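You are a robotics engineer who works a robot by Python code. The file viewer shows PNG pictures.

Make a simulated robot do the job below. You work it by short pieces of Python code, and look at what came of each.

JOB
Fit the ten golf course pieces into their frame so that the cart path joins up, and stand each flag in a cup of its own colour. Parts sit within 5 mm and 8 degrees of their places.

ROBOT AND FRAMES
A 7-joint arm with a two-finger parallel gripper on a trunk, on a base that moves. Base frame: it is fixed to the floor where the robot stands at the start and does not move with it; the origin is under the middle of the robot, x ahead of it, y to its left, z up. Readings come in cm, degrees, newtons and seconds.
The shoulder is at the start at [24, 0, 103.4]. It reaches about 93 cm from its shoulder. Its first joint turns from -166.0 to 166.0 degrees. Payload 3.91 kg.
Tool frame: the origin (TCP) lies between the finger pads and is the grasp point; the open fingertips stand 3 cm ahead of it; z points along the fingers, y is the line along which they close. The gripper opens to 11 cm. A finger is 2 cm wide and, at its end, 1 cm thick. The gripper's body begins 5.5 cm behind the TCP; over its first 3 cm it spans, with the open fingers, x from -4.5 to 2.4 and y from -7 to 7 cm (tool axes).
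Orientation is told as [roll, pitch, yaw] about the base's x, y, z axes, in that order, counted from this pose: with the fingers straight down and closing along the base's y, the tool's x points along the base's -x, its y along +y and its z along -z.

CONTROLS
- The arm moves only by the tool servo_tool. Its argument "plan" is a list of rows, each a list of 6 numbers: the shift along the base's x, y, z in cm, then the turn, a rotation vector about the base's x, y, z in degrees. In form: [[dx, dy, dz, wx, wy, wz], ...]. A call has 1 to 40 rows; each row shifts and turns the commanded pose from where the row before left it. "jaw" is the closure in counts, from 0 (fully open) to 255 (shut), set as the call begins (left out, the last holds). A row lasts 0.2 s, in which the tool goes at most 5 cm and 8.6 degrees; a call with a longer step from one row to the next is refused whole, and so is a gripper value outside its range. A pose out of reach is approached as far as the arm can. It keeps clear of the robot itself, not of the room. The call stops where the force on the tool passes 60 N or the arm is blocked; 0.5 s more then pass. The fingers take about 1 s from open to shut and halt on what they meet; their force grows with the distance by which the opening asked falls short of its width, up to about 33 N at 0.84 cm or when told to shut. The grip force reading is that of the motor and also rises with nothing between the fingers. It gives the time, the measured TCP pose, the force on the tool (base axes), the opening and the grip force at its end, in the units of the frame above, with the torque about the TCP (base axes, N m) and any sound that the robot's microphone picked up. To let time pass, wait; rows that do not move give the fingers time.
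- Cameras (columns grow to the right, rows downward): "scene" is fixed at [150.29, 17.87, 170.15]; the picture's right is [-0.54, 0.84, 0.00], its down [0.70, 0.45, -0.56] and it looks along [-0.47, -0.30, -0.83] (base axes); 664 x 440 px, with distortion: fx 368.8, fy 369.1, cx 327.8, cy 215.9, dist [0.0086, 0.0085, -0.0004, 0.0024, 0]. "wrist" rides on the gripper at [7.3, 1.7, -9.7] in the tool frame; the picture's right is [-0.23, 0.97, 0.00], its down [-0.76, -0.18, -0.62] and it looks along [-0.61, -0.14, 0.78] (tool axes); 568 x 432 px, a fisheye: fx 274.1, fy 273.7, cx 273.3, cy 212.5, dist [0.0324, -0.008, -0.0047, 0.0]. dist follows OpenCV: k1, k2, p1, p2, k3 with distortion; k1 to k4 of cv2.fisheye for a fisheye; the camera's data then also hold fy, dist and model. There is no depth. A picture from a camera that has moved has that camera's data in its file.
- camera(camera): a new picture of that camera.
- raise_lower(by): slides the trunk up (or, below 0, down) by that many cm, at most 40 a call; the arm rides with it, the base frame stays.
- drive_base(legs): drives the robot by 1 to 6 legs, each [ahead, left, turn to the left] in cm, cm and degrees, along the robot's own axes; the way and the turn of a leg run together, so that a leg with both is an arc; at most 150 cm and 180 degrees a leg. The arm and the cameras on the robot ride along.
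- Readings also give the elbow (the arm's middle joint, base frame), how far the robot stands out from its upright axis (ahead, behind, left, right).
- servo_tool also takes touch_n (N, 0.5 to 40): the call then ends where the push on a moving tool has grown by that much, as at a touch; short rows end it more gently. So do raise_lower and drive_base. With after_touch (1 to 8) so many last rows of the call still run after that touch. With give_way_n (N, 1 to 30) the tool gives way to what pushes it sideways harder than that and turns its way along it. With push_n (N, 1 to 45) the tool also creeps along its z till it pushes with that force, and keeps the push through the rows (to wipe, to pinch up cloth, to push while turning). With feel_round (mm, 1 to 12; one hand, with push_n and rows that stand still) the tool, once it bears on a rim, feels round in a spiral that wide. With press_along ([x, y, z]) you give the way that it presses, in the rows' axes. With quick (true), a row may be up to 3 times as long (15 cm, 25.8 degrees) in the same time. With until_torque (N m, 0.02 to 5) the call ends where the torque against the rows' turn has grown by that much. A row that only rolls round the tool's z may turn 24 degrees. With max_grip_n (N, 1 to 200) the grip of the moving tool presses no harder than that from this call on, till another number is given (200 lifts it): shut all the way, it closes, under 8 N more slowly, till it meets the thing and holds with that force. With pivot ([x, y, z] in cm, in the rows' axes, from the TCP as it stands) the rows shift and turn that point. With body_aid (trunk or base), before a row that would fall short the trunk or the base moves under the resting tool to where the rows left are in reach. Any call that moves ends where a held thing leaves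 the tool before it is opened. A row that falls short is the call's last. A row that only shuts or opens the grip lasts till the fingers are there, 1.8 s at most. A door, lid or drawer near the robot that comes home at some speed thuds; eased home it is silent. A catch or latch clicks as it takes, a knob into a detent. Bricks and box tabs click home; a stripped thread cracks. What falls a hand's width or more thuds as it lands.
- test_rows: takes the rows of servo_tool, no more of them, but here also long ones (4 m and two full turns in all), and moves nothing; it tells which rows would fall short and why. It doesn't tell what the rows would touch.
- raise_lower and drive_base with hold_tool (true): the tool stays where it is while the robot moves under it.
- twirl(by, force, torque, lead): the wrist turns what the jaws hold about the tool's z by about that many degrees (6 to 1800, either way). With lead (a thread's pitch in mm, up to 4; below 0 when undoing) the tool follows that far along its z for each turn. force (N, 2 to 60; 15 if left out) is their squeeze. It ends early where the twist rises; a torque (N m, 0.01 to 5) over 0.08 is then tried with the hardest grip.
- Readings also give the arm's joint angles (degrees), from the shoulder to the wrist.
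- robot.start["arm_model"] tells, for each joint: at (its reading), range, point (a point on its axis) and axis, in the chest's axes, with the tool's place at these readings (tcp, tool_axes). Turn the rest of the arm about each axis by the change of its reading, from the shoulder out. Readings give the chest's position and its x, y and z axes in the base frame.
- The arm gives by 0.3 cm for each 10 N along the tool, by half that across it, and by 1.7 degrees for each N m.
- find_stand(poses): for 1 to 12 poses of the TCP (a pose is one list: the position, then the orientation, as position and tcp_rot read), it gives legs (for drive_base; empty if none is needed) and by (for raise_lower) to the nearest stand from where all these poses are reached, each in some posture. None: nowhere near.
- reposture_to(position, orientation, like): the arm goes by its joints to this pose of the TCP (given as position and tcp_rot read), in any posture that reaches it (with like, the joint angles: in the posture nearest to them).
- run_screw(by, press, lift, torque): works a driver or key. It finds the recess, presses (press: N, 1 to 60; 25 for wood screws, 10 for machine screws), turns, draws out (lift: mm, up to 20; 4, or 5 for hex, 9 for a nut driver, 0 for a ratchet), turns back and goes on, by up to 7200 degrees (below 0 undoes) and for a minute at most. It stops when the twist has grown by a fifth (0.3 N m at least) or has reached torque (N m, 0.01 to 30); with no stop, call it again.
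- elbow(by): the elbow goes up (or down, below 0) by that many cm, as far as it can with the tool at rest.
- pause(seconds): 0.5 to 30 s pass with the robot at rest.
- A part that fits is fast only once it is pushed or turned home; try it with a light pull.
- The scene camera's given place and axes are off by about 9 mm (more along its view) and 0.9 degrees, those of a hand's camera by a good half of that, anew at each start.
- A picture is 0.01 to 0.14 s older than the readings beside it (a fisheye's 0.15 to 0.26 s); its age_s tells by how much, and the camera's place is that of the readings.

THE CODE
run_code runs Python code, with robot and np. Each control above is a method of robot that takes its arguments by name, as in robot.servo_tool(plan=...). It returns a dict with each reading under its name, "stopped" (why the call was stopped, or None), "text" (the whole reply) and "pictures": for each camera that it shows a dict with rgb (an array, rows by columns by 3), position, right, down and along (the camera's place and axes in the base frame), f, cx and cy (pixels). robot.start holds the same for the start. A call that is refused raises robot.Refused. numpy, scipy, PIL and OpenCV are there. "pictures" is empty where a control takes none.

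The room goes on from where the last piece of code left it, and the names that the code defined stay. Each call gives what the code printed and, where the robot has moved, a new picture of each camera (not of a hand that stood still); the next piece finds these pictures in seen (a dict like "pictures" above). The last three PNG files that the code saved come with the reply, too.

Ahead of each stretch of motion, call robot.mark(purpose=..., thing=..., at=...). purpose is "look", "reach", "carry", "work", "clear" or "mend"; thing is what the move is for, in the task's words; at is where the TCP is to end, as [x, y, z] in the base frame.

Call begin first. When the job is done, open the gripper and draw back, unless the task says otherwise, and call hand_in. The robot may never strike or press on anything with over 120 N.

Request:
begin()

```text
The code runs in /workdir/runs/start0.
time_s: 0.0
position: [42.42, -24.4, 103.14]
tcp_rot: [-0.1, 0.0, 0.0]
contact_force: [0.0, 0.1, -0.2]
wrist_torque: [0.02, -0.02, -0.01]
finger_gap: 11.0
gripper_force: 0.0
joint angles: [114.3, 92.3, -53.7, 130.2, -62.8, 115.2, -157.1]
elbow: [11.58, -33.85, 106.95]
trunk travel left (down, up): [-54.9, 13.3]
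robot x, y, heading: [0.22, 0.39, -0.0]
stands out: [47.3, 34.0, 34.0, 40.9]
chest position: [13.99, 0.08, 103.41]
chest axes: [[1.0, 0.0, 0.0], [0.0, 1.0, 0.0], [0.0, 0.0, 1.0]]
at 0 s; pictures: scene, wrist
```

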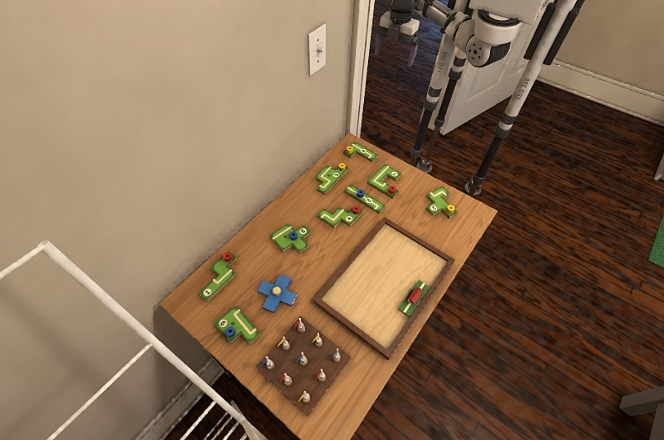

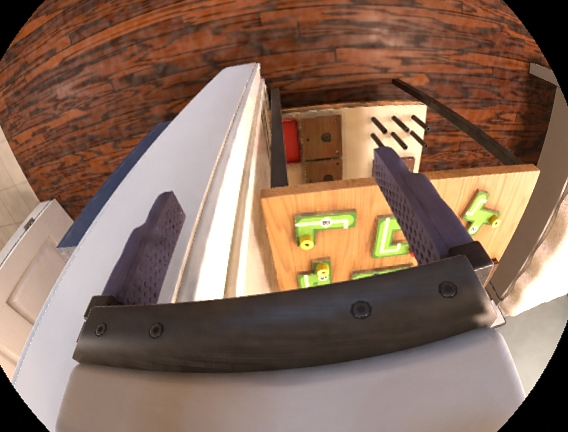

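```python
import cv2, json
from PIL import Image
print(robot.start.keys())
for k,v in robot.start.items():
    if k not in ('pictures','text'): print(k, v)
for c,p in robot.start['pictures'].items():
    print(c, {k:v for k,v in p.items() if k!='rgb'})
S0=robot.start['pictures']['scene']; W0=robot.start['pictures']['wrist']
im=Image.fromarray(S0['rgb'])
im.crop((150,120,510,440)).resize((1440,1280),Image.LANCZOS).save('s0.png')
Image.fromarray(W0['rgb']).resize((1136,864),Image.LANCZOS).save('w0.png')
```

```text
dict_keys(['stopped', 'text', 'time_s', 'position', 'tcp_rot', 'contact_force', 'wrist_torque', 'finger_gap', 'gripper_force', 'joint angles', 'elbow', 'trunk travel left (down, up)', 'robot x, y, heading', 'stands out', 'chest position', 'chest axes', 'pictures', 'arm_model'])
stopped None
time_s 0.0
position [42.42, -24.4, 103.14]
tcp_rot [-0.1, 0.0, 0.0]
contact_force [0.0, 0.1, -0.2]
wrist_torque [0.02, -0.02, -0.01]
finger_gap 11.0
gripper_force 0.0
joint angles [114.3, 92.3, -53.7, 130.2, -62.8, 115.2, -157.1]
elbow [11.58, -33.85, 106.95]
trunk travel left (down, up) [-54.9, 13.3]
robot x, y, heading [0.22, 0.39, -0.0]
stands out [47.3, 34.0, 34.0, 40.9]
chest position [13.99, 0.08, 103.41]
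chest axes [[1.0, 0.0, 0.0], [0.0, 1.0, 0.0], [0.0, 0.0, 1.0]]
arm_model {'at': [114.32, 92.34, -53.7, 130.22, -62.84, 115.16, -157.15], 'range': [[-164.0, 164.0], [-66.0, 124.0], [-147.0, 147.0], [2.0, 147.0], [-164.0, 164.0], [-115.0, 115.0], [-172.0, 172.0]], 'point': [[10.0, 0.0, 10.0], [10.0, 0.0, 0.0], [5.56, -9.83, 0.44], [-2.19, -33.87, 3.56], [8.01, -32.98, 9.92], [28.43, -24.38, 20.32], [28.43, -24.38, 13.32]], 'axis': [[0.0, 0.0, -1.0], [-0.9113, 0.4118, 0.0], [-0.4115, -0.9105, 0.0409], [-0.5259, 0.2738, 0.8053], [0.8341, 0.3514, 0.4252], [-0.3883, 0.9216, 0.0], [0.0001, 0.0, -1.0]], 'slides': [False, False, False, False, False, False, False], 'tcp': [28.43, -24.38, -0.18], 'tool_axes': [[-1.0, 0.0001, -0.0001], [0.0001, 1.0, 0.0], [0.0001, 0.0, -1.0]]}
scene {'position': array([150.29,  17.87, 170.15]), 'right': array([-0.5398,  0.8418,  0.    ]), 'down': array([ 0.6969,  0.4469, -0.5609]), 'along': array([-0.4722, -0.3028, -0.8279]), 'f': 368.8, 'cx': 327.8, 'cy': 215.9, 'fy': 369.1, 'dist': array([ 0.0086,  0.0085, -0.0004,  0.0024,  0.    ]), 'model': 'radial', 'age_s': 0.042}
wrist {'position': array([ 35.17, -22.79, 113.  ]), 'right': array([ 2.269e-01,  9.739e-01, -2.000e-04]), 'down': array([ 0.762 , -0.1774,  0.6228]), 'along': array([ 0.6065, -0.1414, -0.7823]), 'f': 274.1, 'cx': 273.3, 'cy': 212.5, 'fy': 273.7, 'dist': array([ 0.0324, -0.008 , -0.0047,  0.    ]), 'model': 'fisheye', 'age_s': 0.205}
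at 0 s; pictures: s0.png, w0.png
```

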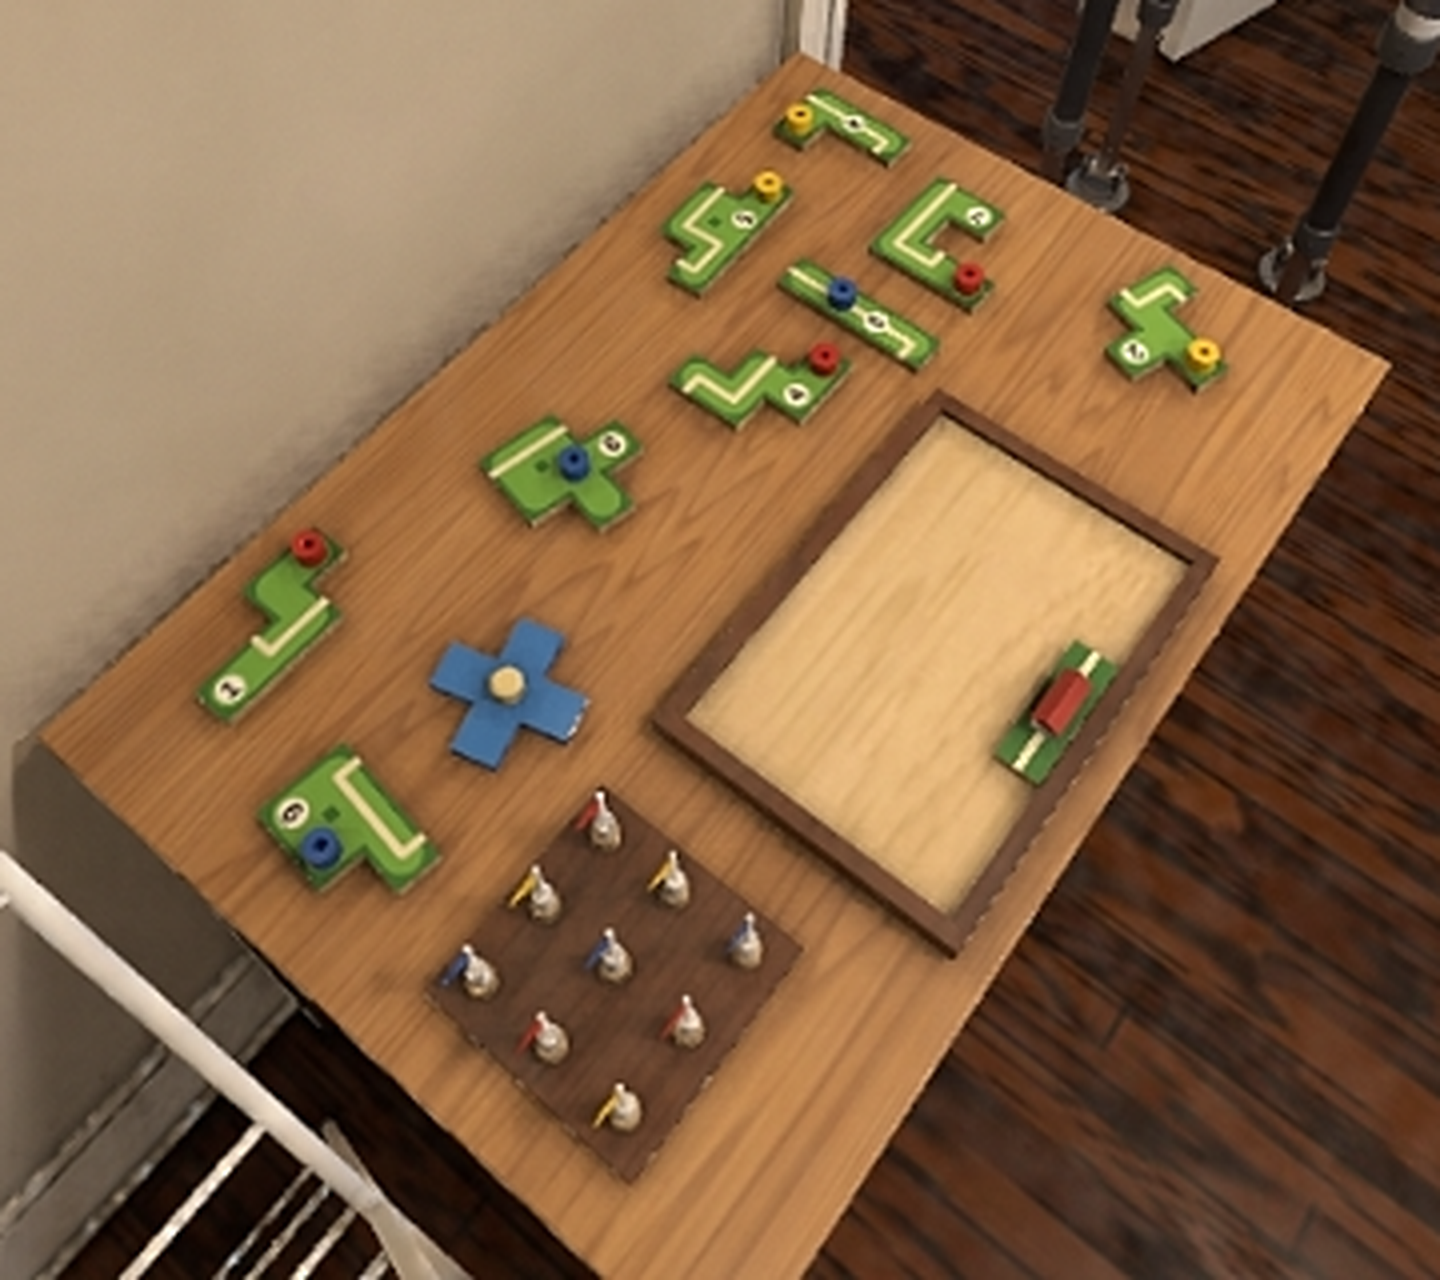

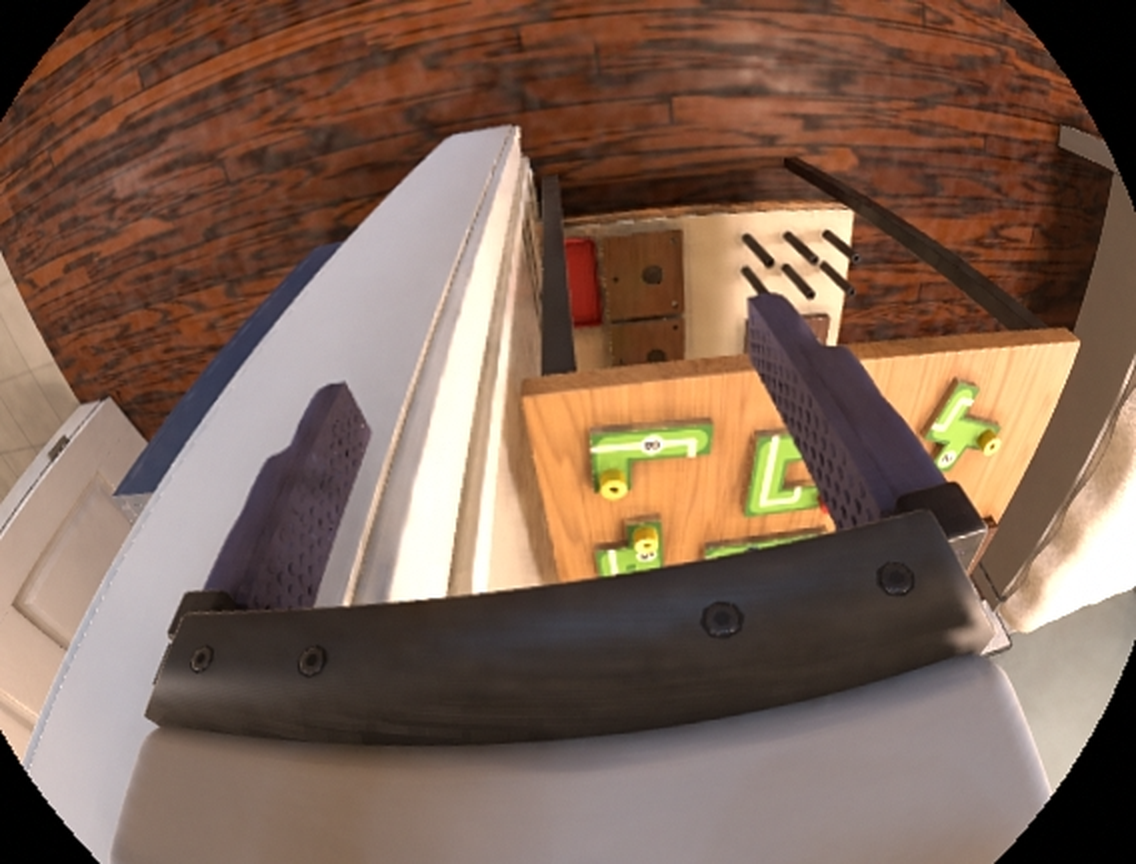

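```python
def ray(p,uv):
    uv=np.asarray(uv,float).reshape(-1,1,2)
    K=np.array([[p['f'],0,p['cx']],[0,p['fy'],p['cy']],[0,0,1]])
    if p['model']=='fisheye':
        xd=(uv[:,0,0]-p['cx'])/p['f']; yd=(uv[:,0,1]-p['cy'])/p['fy']
        td=np.hypot(xd,yd); k=p['dist']; t=td.copy()
        for _ in range(20):
            f=t*(1+k[0]*t**2+k[1]*t**4+k[2]*t**6+k[3]*t**8)-td
            df=1+3*k[0]*t**2+5*k[1]*t**4+7*k[2]*t**6+9*k[3]*t**8
            t=t-f/df
        s=np.sin(t)/np.maximum(td,1e-9)
        d=np.stack([xd*s,yd*s,np.cos(t)],1)
    else:
        n=cv2.undistortPoints(uv,K,np.array(p['dist'])).reshape(-1,2)
        d=np.c_[n,np.ones(len(n))]
    R=np.stack([p['right'],p['down'],p['along']],1)
    d=d@R.T
    return d/np.linalg.norm(d,axis=1,keepdims=True)
def proj(p,X):
    X=np.asarray(X,float).reshape(-1,3)
    R=np.stack([p['right'],p['down'],p['along']],1)
    c=(X-p['position'])@R
    k=p['dist']
    if p['model']=='fisheye':
        r=np.hypot(c[:,0],c[:,1]); t=np.arctan2(r,c[:,2])
        td=t*(1+k[0]*t**2+k[1]*t**4+k[2]*t**6+k[3]*t**8)
        s=td/np.maximum(r,1e-9)
        return np.stack([p['f']*c[:,0]*s+p['cx'],p['fy']*c[:,1]*s+p['cy']],1)
    x=c[:,0]/c[:,2]; y=c[:,1]/c[:,2]; r2=x*x+y*y
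    rad=1+k[0]*r2+k[1]*r2**2+k[4]*r2**3
    xd=x*rad+2*k[2]*x*y+k[3]*(r2+2*x*x); yd=y*rad+k[2]*(r2+2*y*y)+2*k[3]*x*y
    return np.stack([p['f']*xd+p['cx'],p['fy']*yd+p['cy']],1)
def onz(p,uv,z):
    d=ray(p,uv); t=(z-p['position'][2])/d[:,2]
    return p['position']+d*t[:,None]
def tri(obs):
    A=np.zeros((3,3)); b=np.zeros(3)
    for p,uv in obs:
        d=ray(p,uv)[0]; M=np.eye(3)-np.outer(d,d); A+=M; b+=M@p['position']
    X=np.linalg.solve(A,b)
    return X,[np.round(proj(p,X)[0]-np.array(uv),1) for p,uv in obs]
def sc(u,v): return (150+(u+.5)/4-.5,120+(v+.5)/4-.5)
def wc(u,v): return ((u+.5)/2-.5,(v+.5)/2-.5)
for n,a,b in [('corner1',(802,54),(523,396)),('corner2',(1390,366),(1078,340)),('cup8',(799,116),(612,488)),('cup5',(768,183),(646,541)),('cup2',(1205,351),(993,442)),('num8',(854,124),(652,444))]:
    print(n,tri([(S0,sc(*a)),(W0,wc(*b))]))
```

```text
corner1 (array([ 60.7670744 , -30.37152481,  75.09962652]), [array([-1.3, -0.7]), array([ 2.8, -1.5])])
corner2 (array([65.62288063, 27.32544991, 75.75046757]), [array([ 3.3, -1.1]), array([-3.9,  1.1])])
cup8 (array([ 70.38808882, -24.81165465,  78.20257049]), [array([-0.6, -0.3]), array([ 1.1, -0.6])])
cup5 (array([ 78.53069074, -22.75155292,  78.43893896]), [array([-0.1, -0. ]), array([ 0.2, -0.1])])
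cup2 (array([74.61096677, 14.8685697 , 78.63757687]), [array([ 3.1, -0.6]), array([-3.9,  1.2])])
num8 (array([ 67.38098363, -20.79112647,  76.74074398]), [array([-0.1, -0. ]), array([ 0.3, -0.1])])
at 0 s; pictures: none, as the robot has not moved
```

```python
def ortho(p,z,x0,x1,y0,y1,s=20,interp=cv2.INTER_CUBIC,rgb=None):
    # image: rows along +x (down), cols along +y (right) -> seen from above
    xs=x0+np.arange(int((x1-x0)*s))/s; ys=y0+np.arange(int((y1-y0)*s))/s
    XX,YY=np.meshgrid(xs,ys,indexing='ij')
    uv=proj(p,np.stack([XX.ravel(),YY.ravel(),np.full(XX.size,z)],1)).astype(np.float32)
    return cv2.remap(p['rgb'] if rgb is None else rgb,uv[:,0].reshape(XX.shape),uv[:,1].reshape(XX.shape),interp)
def grid(im,x0,x1,y0,y1,s,step=5):
    im=im.copy()
    for x in np.arange(np.ceil(x0/step)*step,x1,step):
        r=int((x-x0)*s); cv2.line(im,(0,r),(14,r),(255,255,255),1); cv2.putText(im,'%g'%x,(16,r+4),0,0.45,(255,255,255),1)
    for y in np.arange(np.ceil(y0/step)*step,y1,step):
        c=int((y-y0)*s); cv2.line(im,(c,0),(c,14),(255,255,255),1); cv2.putText(im,'%g'%y,(c-8,28),0,0.45,(255,255,255),1)
    return im
# average several still pictures against grain
acc=[robot.camera(camera='scene')['pictures']['scene']['rgb'].astype(float) for _ in range(8)]
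S0a=dict(S0); S0a['rgb']=np.mean(acc,0).round().astype(np.uint8)
print(np.std(acc,0).mean())
o=ortho(S0a,76.5,55,150,-38,32,15)
Image.fromarray(grid(o,55,150,-38,32,15)).save('o.png')
```

```text
0.7050199392087216
at 0 s; pictures: o.png
```

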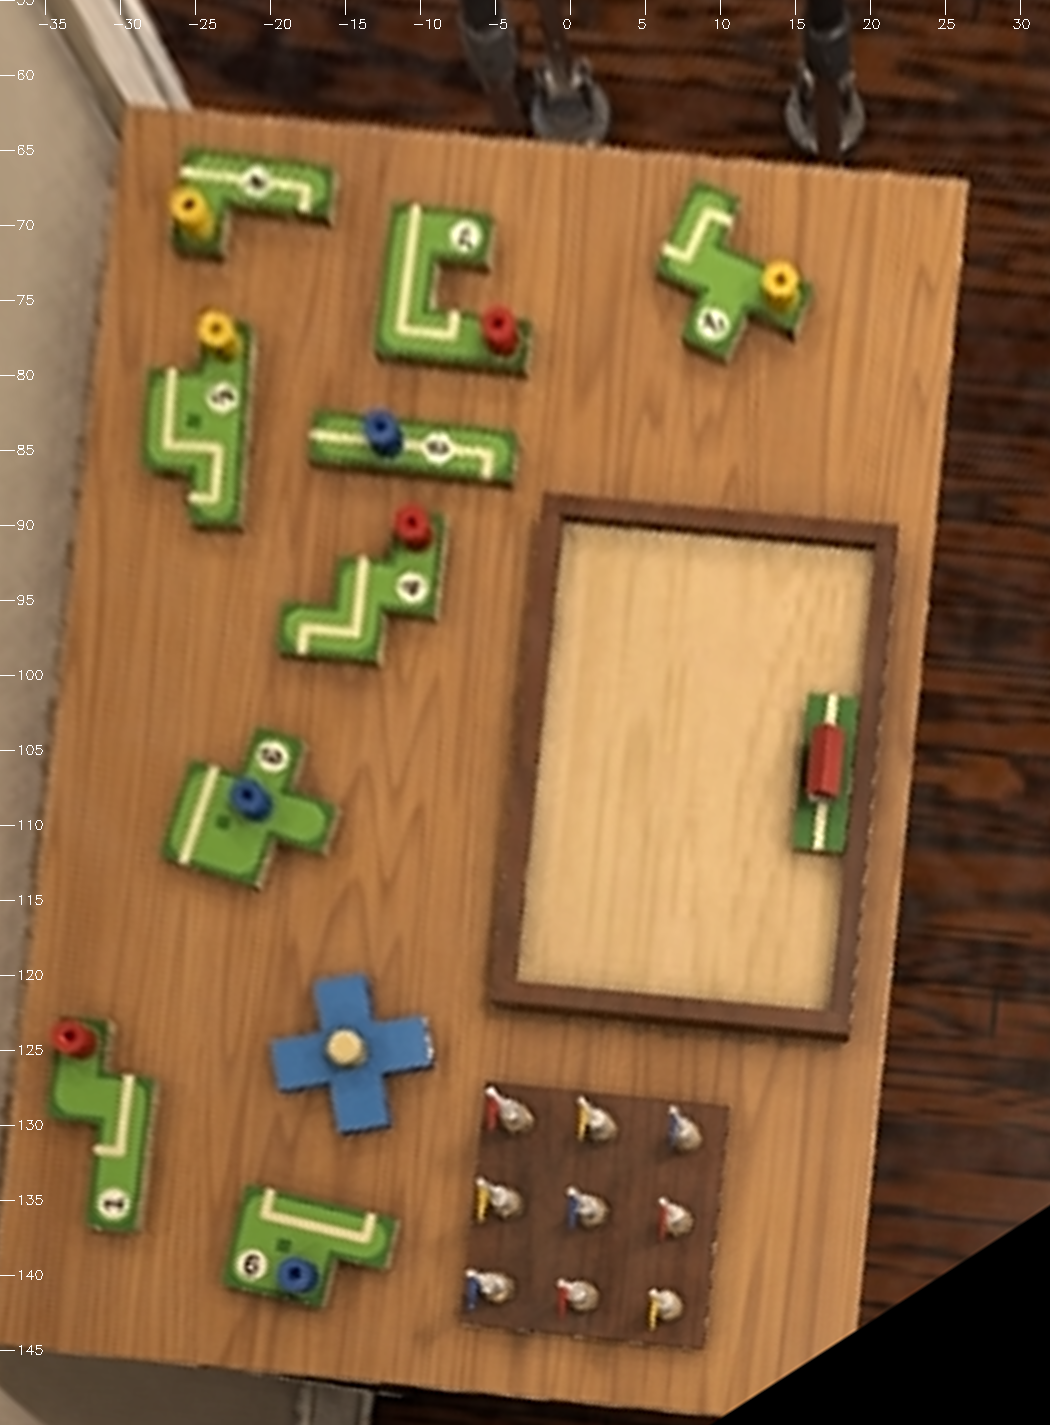

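```python
o=ortho(S0a,0,-120,200,-100,200,4)
Image.fromarray(grid(o,-120,200,-100,200,4,20)).save('floor.png')
o=ortho(W0,0,-120,200,-100,200,4)
Image.fromarray(grid(o,-120,200,-100,200,4,20)).save('floorw.png')
Image.fromarray(S0a['rgb']).crop((340,0,664,240)).resize((1296,960),Image.LANCZOS).save('rob.png')
print(onz(S0a,[(421,165),(473,187)],0))
```

```text
[[ -9.29262514 -16.61701769   0.        ]
 [ -9.86302989  16.19837838   0.        ]]
at 0 s; pictures: floor.png, floorw.png, rob.png
```

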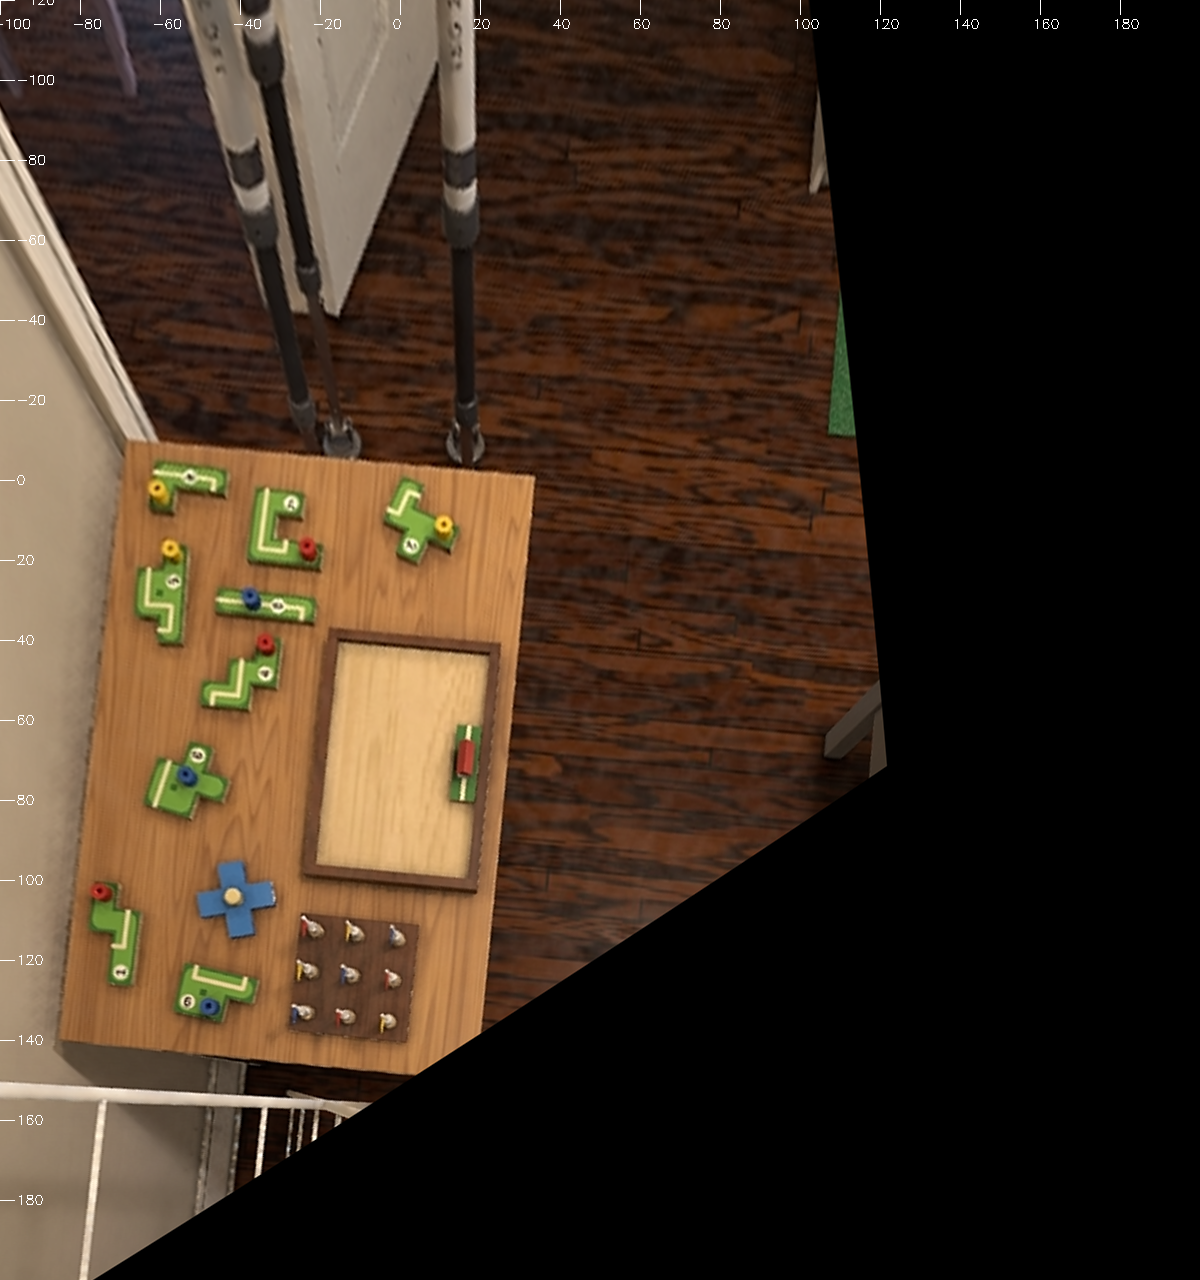

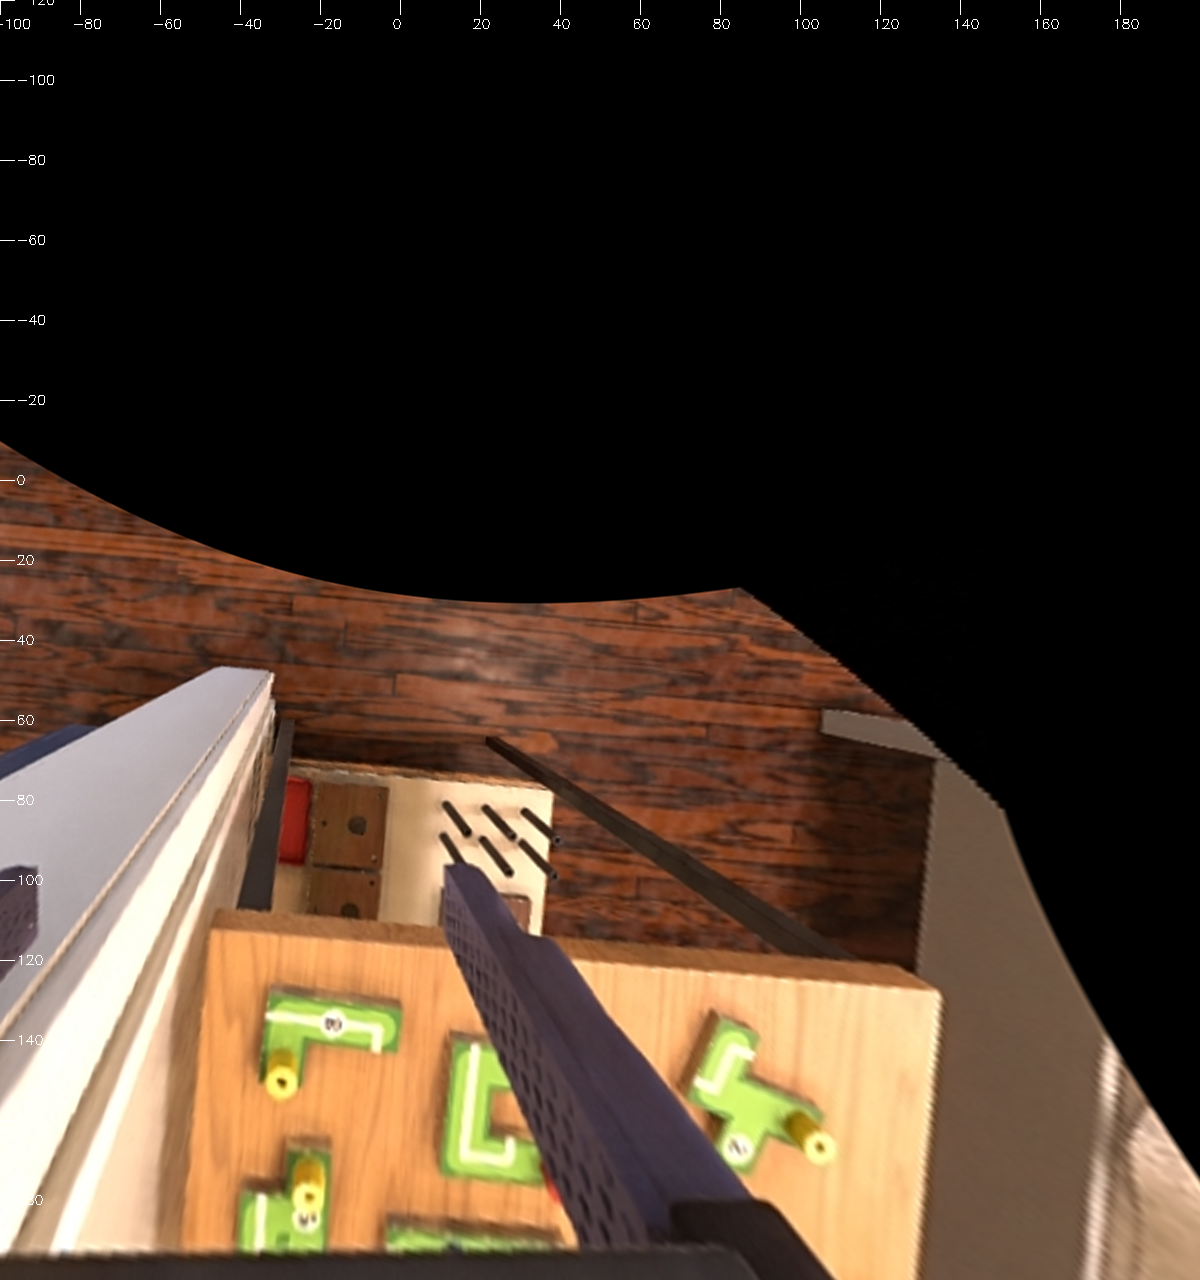

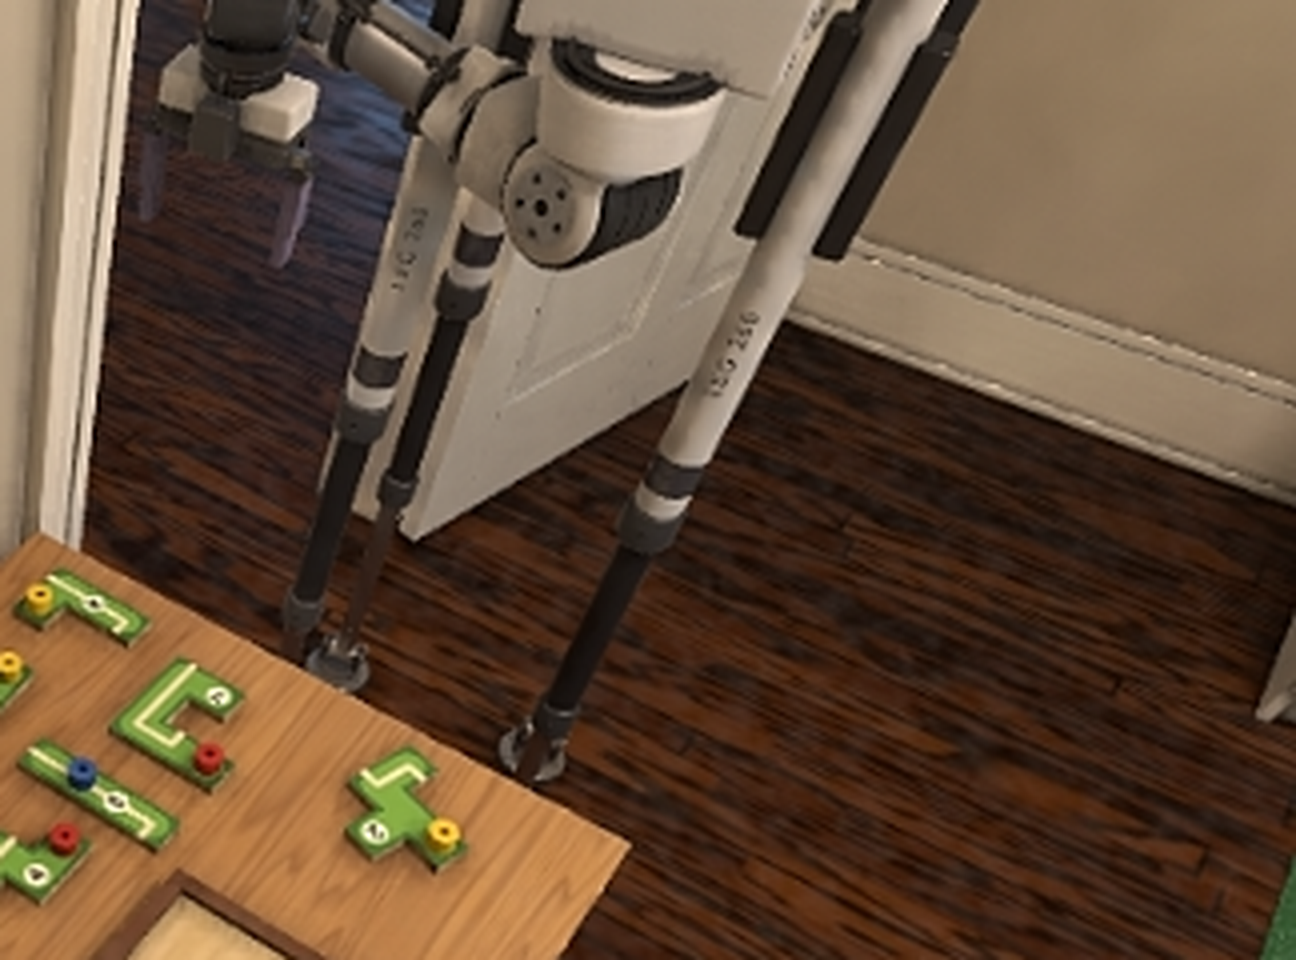

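```python
D={'N':(-1,0),'S':(1,0),'E':(0,1),'W':(0,-1)}
P={
'8':dict(cells=[(0,0),(0,1),(0,2),(1,0)],path=[(0,0),(0,1),(0,2)],ends=('W','S'),cup=(1,0),col='y',num=(0,1)),
'7':dict(cells=[(0,0),(0,1),(1,0),(2,0),(2,1),(2,2)],path=[(0,0),(1,0),(2,0),(2,1)],ends=('N','N'),cup=(2,2),col='r',num=(0,1)),
'2':dict(cells=[(0,0),(1,0),(1,1),(2,1),(1,2)],path=[(0,0),(1,0)],ends=('E','W'),cup=(1,2),col='y',num=(2,1)),
'5':dict(cells=[(0,1),(1,0),(1,1),(2,0),(2,1),(3,1)],path=[(1,0),(2,0),(2,1),(3,1)],ends=('N','W'),cup=(0,1),col='y',num=(1,1)),
'9':dict(cells=[(0,0),(0,1),(0,2),(0,3)],path=[(0,0),(0,1),(0,2),(0,3)],ends=('W','S'),cup=(0,1),col='b',num=(0,2)),
'4':dict(cells=[(0,2),(1,2),(1,1),(2,1),(2,0)],path=[(1,1),(2,1),(2,0)],ends=('N','S'),cup=(0,2),col='r',num=(1,2)),
'3':dict(cells=[(0,1),(1,0),(1,1),(1,2),(2,0),(2,1)],path=[(1,0),(2,0)],ends=('N','S'),cup=(1,1),col='b',num=(0,1)),
'1':dict(cells=[(0,0),(1,0),(1,1),(2,1),(3,1)],path=[(1,1),(2,1)],ends=('N','W'),cup=(0,0),col='r',num=(3,1)),
'6':dict(cells=[(0,0),(0,1),(0,2),(1,0),(1,1)],path=[(0,0),(0,1),(0,2)],ends=('N','N'),cup=(1,1),col='b',num=(1,0)),
'P':dict(cells=[(0,1),(1,0),(1,1),(1,2),(2,1)],path=[],ends=(),cup=(1,1),col='w',num=None)}
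def rot(c,k):
    for _ in range(k%4): c=(-c[1],c[0])   # +90 deg about z (x=row,y=col)
    return c
free={(r,c) for r in range(9) for c in range(6)}-{(3,5),(4,5),(5,5)}
PL={}
for n,p in P.items():
    L=[]
    for k in range(4 if n!='P' else 1):
        cs=[rot(c,k) for c in p['cells']]
        for dr in range(-4,13):
            for dc in range(-4,10):
                s=frozenset((a+dr,b+dc) for a,b in cs)
                if s<=free:
                    ports=[]
                    if p['path']:
                        for cc,e in zip((p['path'][0],p['path'][-1]),p['ends']):
                            a=rot(cc,k); a=(a[0]+dr,a[1]+dc); d=rot(D[e],k)
                            ports.append((a,(a[0]+d[0],a[1]+d[1])))
                    L.append((k,dr,dc,s,ports))
    PL[n]=L
sols=[]
def solve(rem,left,cur):
    if not rem: sols.append(dict(cur)); return
    c=min(rem)
    for n in left:
        for pl in PL[n]:
            if c in pl[3] and pl[3]<=rem:
                cur[n]=pl; solve(rem-pl[3],left-{n},cur); del cur[n]
import time; t=time.time()
solve(frozenset(free),frozenset(P),{})
print(len(sols),time.time()-t)
def joined(s):
    ports={((3,5),(2,5)),((5,5),(6,5))}
    for pl in s.values(): ports|=set(pl[4])
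    return sum((b,a) in ports for a,b in ports)
for s in sorted(sols,key=joined,reverse=True)[:3]:
    print(joined(s),{n:pl[:3] for n,pl in s.items()})
    g=[['#']*6 for _ in range(9)]
    for n,pl in s.items():
        for a,b in pl[3]: g[a][b]=n
    print('\n'.join(' '.join(r) for r in g))
SOL=max(sols,key=joined)
```

```text
2 0.48967576026916504
20 {'7': (3, 0, 2), '8': (0, 0, 3), '6': (1, 3, 1), '3': (2, 3, 5), '5': (2, 6, 1), 'P': (0, 3, 2), '4': (0, 5, 0), '1': (0, 5, 4), '2': (2, 8, 4), '9': (2, 8, 3)}
7 7 7 8 8 8
7 6 7 8 3 3
7 6 6 3 3 3
5 6 6 P 3 #
5 5 P P P #
5 5 4 P 1 #
5 4 4 2 1 1
4 4 2 2 2 1
9 9 9 9 2 1
16 {'7': (3, 0, 2), '8': (0, 0, 3), '6': (1, 3, 1), '3': (2, 3, 5), '5': (2, 6, 1), 'P': (0, 3, 2), '4': (0, 5, 0), '1': (0, 5, 4), '2': (2, 8, 4), '9': (0, 8, 0)}
7 7 7 8 8 8
7 6 7 8 3 3
7 6 6 3 3 3
5 6 6 P 3 #
5 5 P P P #
5 5 4 P 1 #
5 4 4 2 1 1
4 4 2 2 2 1
9 9 9 9 2 1
at 0 s; pictures: none, as the robot has not moved
```

```python
# true numbers: the straight piece is 3, the big blue one is 9
P['3'],P['9']=P['9'],P['3']; SOL['3'],SOL['9']=SOL['9'],SOL['3']
cups_px={'8':(799,116),'5':(768,183),'7':(969,276),'2':(1205,351),'3':(842,291),'4':(825,355),'9':(574,461),'1':(309,546),'P':(507,683),'6':(320,846)}
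CUP0={n:onz(S0,[sc(*v)],78.4)[0] for n,v in cups_px.items()}
for n in CUP0: 
    k,dr,dc=SOL[n][:3]; c=rot(P[n]['cup'],k)
    print(n,CUP0[n].round(1),'k',k,'target cell',(c[0]+dr,c[1]+dc),P[n]['col'])
print('table',onz(S0,[sc(802,54),sc(1390,366),sc(800,1280),sc(38,738)],75.5).round(1))
poses=[list(CUP0[n][:2])+[79.5,0,0,-95] for n in ['8','5','2','1','6','P']]+[[92,18,79.5,0,0,-95],[120,15,79.5,0,0,-95],[142,6,82,0,0,-95]]
r=robot.find_stand(poses=[[float(x) for x in p] for p in poses]); print(r['text'])
```

```text
8 [ 70.6 -24.5  78.4] k 0 target cell (1, 3) y
5 [ 78.5 -22.7  78.4] k 2 target cell (6, 0) y
7 [78.3 -4.3 78.4] k 3 target cell (2, 0) r
2 [75.1 14.1 78.4] k 2 target cell (7, 2) y
3 [ 85.  -12.   78.4] k 2 target cell (8, 2) b
4 [ 91.  -10.   78.4] k 0 target cell (5, 2) r
9 [109.  -20.6  78.4] k 2 target cell (2, 4) b
1 [124.7 -32.2  78.4] k 0 target cell (5, 4) r
P [125.3 -14.3  78.4] k 0 target cell (4, 3) w
6 [140.2 -17.6  78.4] k 1 target cell (2, 2) b
table [[ 61.2 -29.6  75.5]
 [ 66.4  26.6  75.5]
 [143.6  19.2  75.5]
 [144.5 -39.3  75.5]]
legs: None
by: None
at 0 s; pictures: scene, wrist
```

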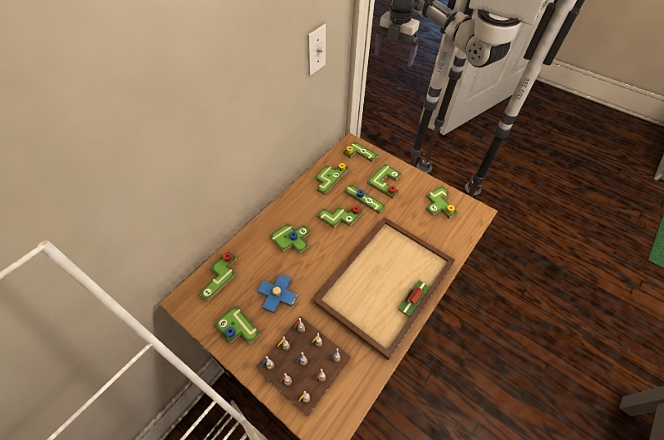

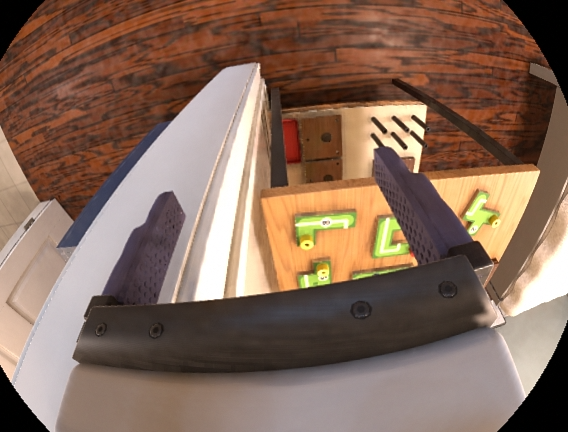

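```python
for ps in [[[140,-17.6,79.5,0,0,-95]],[[124.7,-32.2,79.5,0,0,-95]],[[124.7,-32.2,79.5,0,0,0]],[[109,-20.6,79.5,0,0,0]],[[120,15,79.5,0,0,0]],[[142,6,82,0,0,-95]],[[142,6,82,0,0,-45],[120,15,79.5,0,0,-45]],[[91,-10,79.5,0,0,0]]]:
    r=robot.find_stand(poses=ps); print(ps,r['text'].replace('\n',' '))
from scipy.spatial.transform import Rotation as Rot
AM=robot.start['arm_model']
def fk(q):
    R=np.eye(3); t=np.zeros(3); pts=[]; axs=[]
    for i in range(7):
        a=np.array(AM['axis'][i]); a=a/np.linalg.norm(a); p=np.array(AM['point'][i])
        pts.append(R@p+t); axs.append(R@a)
        Ri=Rot.from_rotvec(a*np.radians(q[i]-AM['at'][i])).as_matrix()
        t=R@(p-Ri@p)+t; R=R@Ri
    return R@np.array(AM['tcp'])+t, R@np.array(AM['tool_axes']).T, np.array(pts), np.array(axs)
p,Rm,pts,axs=fk([0,0,0,0,0,0,0]); print(p.round(2),Rm.round(2),pts.round(2),axs.round(2),sep='\n')
```

```text
[[140, -17.6, 79.5, 0, 0, -95]] legs: [[120.0, 60.0, 0.0], [0.0, 0.0, -60.0]] by: 0.0
[[124.7, -32.2, 79.5, 0, 0, -95]] legs: None by: None
[[124.7, -32.2, 79.5, 0, 0, 0]] legs: None by: None
[[109, -20.6, 79.5, 0, 0, 0]] legs: [[22.5, 0.0, 0.0]] by: 0.0
[[120, 15, 79.5, 0, 0, 0]] legs: [[52.5, 60.0, 0.0], [0.0, 0.0, -15.0]] by: 0.0
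[[142, 6, 82, 0, 0, -95]] legs: [[97.5, 60.0, 0.0]] by: 0.0
[[142, 6, 82, 0, 0, -45], [120, 15, 79.5, 0, 0, -45]] legs: [[97.5, 60.0, 0.0]] by: 0.0
[[91, -10, 79.5, 0, 0, 0]] legs: [[15.0, 0.0, 0.0]] by: 0.0
[ 10.01  -0.   -92.5 ]
[[-1. -0.  0.]
 [-0.  1.  0.]
 [-0.  0. -1.]]
[[ 1.000e+01  0.000e+00  1.000e+01]
 [ 1.000e+01  0.000e+00  0.000e+00]
 [ 1.000e+01  0.000e+00 -1.080e+01]
 [ 1.353e+01 -0.000e+00 -3.600e+01]
 [ 1.000e+01 -1.000e-02 -4.753e+01]
 [ 1.001e+01 -0.000e+00 -7.200e+01]
 [ 1.001e+01 -0.000e+00 -7.900e+01]]
[[ 0.  0. -1.]
 [ 0. -1.  0.]
 [ 0. -0. -1.]
 [ 0. -1.  0.]
 [ 0.  0. -1.]
 [ 0. -1.  0.]
 [ 0.  0. -1.]]
at 0 s; pictures: scene, wrist
```

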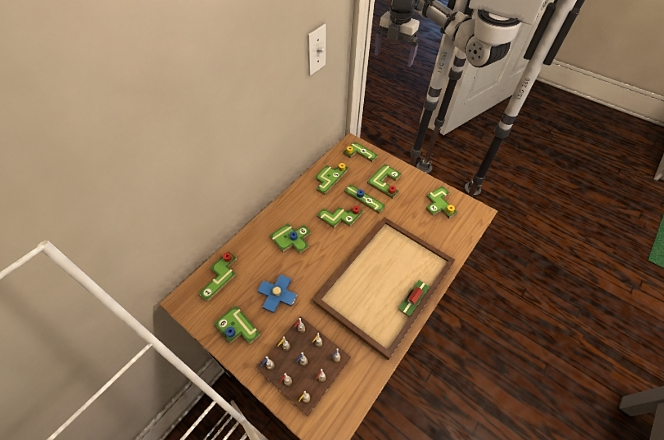

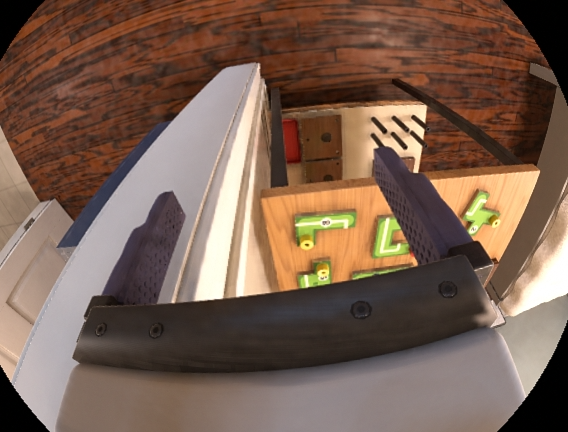

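```python
LOG=[]   # (tag, reading, wrist picture)
def snap(tag,n=3,scene=False):
    rs=[robot.camera(camera='wrist') for _ in range(n)]
    p=dict(rs[-1]['pictures']['wrist'])
    p['rgb']=np.mean([r['pictures']['wrist']['rgb'].astype(float) for r in rs[-max(1,n-1):]],0).round().astype(np.uint8)
    p['tag']=tag; p['reading']={k:v for k,v in rs[-1].items() if k not in('pictures',)}
    LOG.append(p); return p
w=snap('start'); print(w['reading'])
R=64.5; th=95.0
robot.mark(purpose='reach',thing='golf course pieces',at=[42,24,103])
r=robot.drive_base(legs=[[0,R*np.radians(th),-th]])
print(r['text'])
```

```text
{'stopped': None, 'text': 'taken', 'taken': ''}
time_s: 8.3
position: [41.34, 23.5, 103.29]
tcp_rot: [0.0, 0.1, -95.3]
contact_force: [0.7, -0.5, -0.7]
wrist_torque: [0.04, 0.01, -0.01]
finger_gap: 11.0
gripper_force: 0.1
joint angles: [114.3, 92.3, -53.7, 130.2, -62.8, 115.2, -157.2]
elbow: [34.96, 54.82, 106.81]
trunk travel left (down, up): [-54.9, 13.3]
robot x, y, heading: [69.33, 63.15, -95.3]
stands out: [47.3, 34.0, 34.0, 40.9]
chest position: [68.21, 49.34, 103.5]
chest axes: [[-0.0923, -0.9957, 0.0], [0.9957, -0.0923, -0.0003], [0.0003, 0.0, 1.0]]
cut short: leg 1
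at 8 s; pictures: scene, wrist
```

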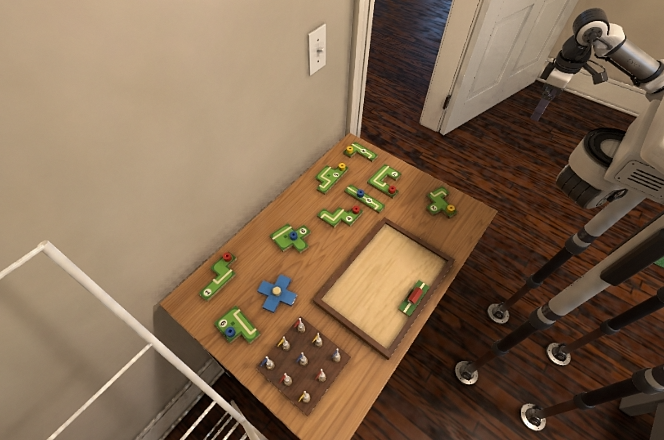

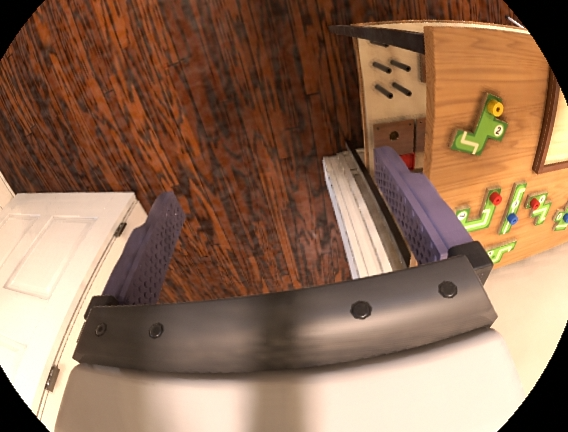

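```python
print(r['stopped'], r.keys())
def snap(tag,n=3,rd=None):
    rs=[robot.camera(camera='wrist') for _ in range(n)]
    p=dict(rs[-1]['pictures']['wrist'])
    p['rgb']=np.mean([x['pictures']['wrist']['rgb'].astype(float) for x in rs[-max(1,n-1):]],0).round().astype(np.uint8)
    p['tag']=tag; p['reading']={k:v for k,v in (rd or r).items() if k not in('pictures','text')}
    LOG.append(p); return p
LOG[0]['reading']={k:v for k,v in robot.start.items() if k not in('pictures','text')}
W1=snap('arc'); print({k:v for k,v in W1.items() if k not in('rgb','reading')})
print({k:v for k,v in seen['wrist'].items() if k not in('rgb','reading')})
S1=seen['scene']
print('feet',onz(S1,[(498,313),(466,372),(559,353),(533,416)],1).round(1))
Image.fromarray(W1['rgb']).resize((1136,864),Image.LANCZOS).save('w1.png')
o=ortho(W1,76.5,55,120,-38,32,15)
Image.fromarray(grid(o,55,120,-38,32,15)).save('o.png')
Image.fromarray(S1['rgb']).crop((400,0,664,440)).resize((792,1320),Image.LANCZOS).save('rob.png')
```

```text
None dict_keys(['stopped', 'text', 'time_s', 'position', 'tcp_rot', 'contact_force', 'wrist_torque', 'finger_gap', 'gripper_force', 'joint angles', 'elbow', 'trunk travel left (down, up)', 'robot x, y, heading', 'stands out', 'chest position', 'chest axes', 'cut short', 'pictures'])
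{'position': array([ 43.66,  30.45, 113.07]), 'right': array([ 9.485e-01, -3.168e-01, -7.000e-04]), 'down': array([-0.2473, -0.7417,  0.6235]), 'along': array([-0.198 , -0.5911, -0.7818]), 'f': 274.1, 'cx': 273.3, 'cy': 212.5, 'fy': 273.7, 'dist': array([ 0.0324, -0.008 , -0.0047,  0.    ]), 'model': 'fisheye', 'age_s': 0.199, 'tag': 'arc'}
{'position': array([ 43.66,  30.45, 113.07]), 'right': array([ 9.485e-01, -3.168e-01, -7.000e-04]), 'down': array([-0.2473, -0.7417,  0.6235]), 'along': array([-0.198 , -0.5911, -0.7818]), 'f': 274.1, 'cx': 273.3, 'cy': 212.5, 'fy': 273.7, 'dist': array([ 0.0324, -0.008 , -0.0047,  0.    ]), 'model': 'fisheye', 'age_s': 0.199}
feet [[57.1 52.6  1. ]
 [89.9 49.4  1. ]
 [60.3 80.6  1. ]
 [91.2 77.7  1. ]]
at 8 s; pictures: w1.png, o.png, rob.png
```

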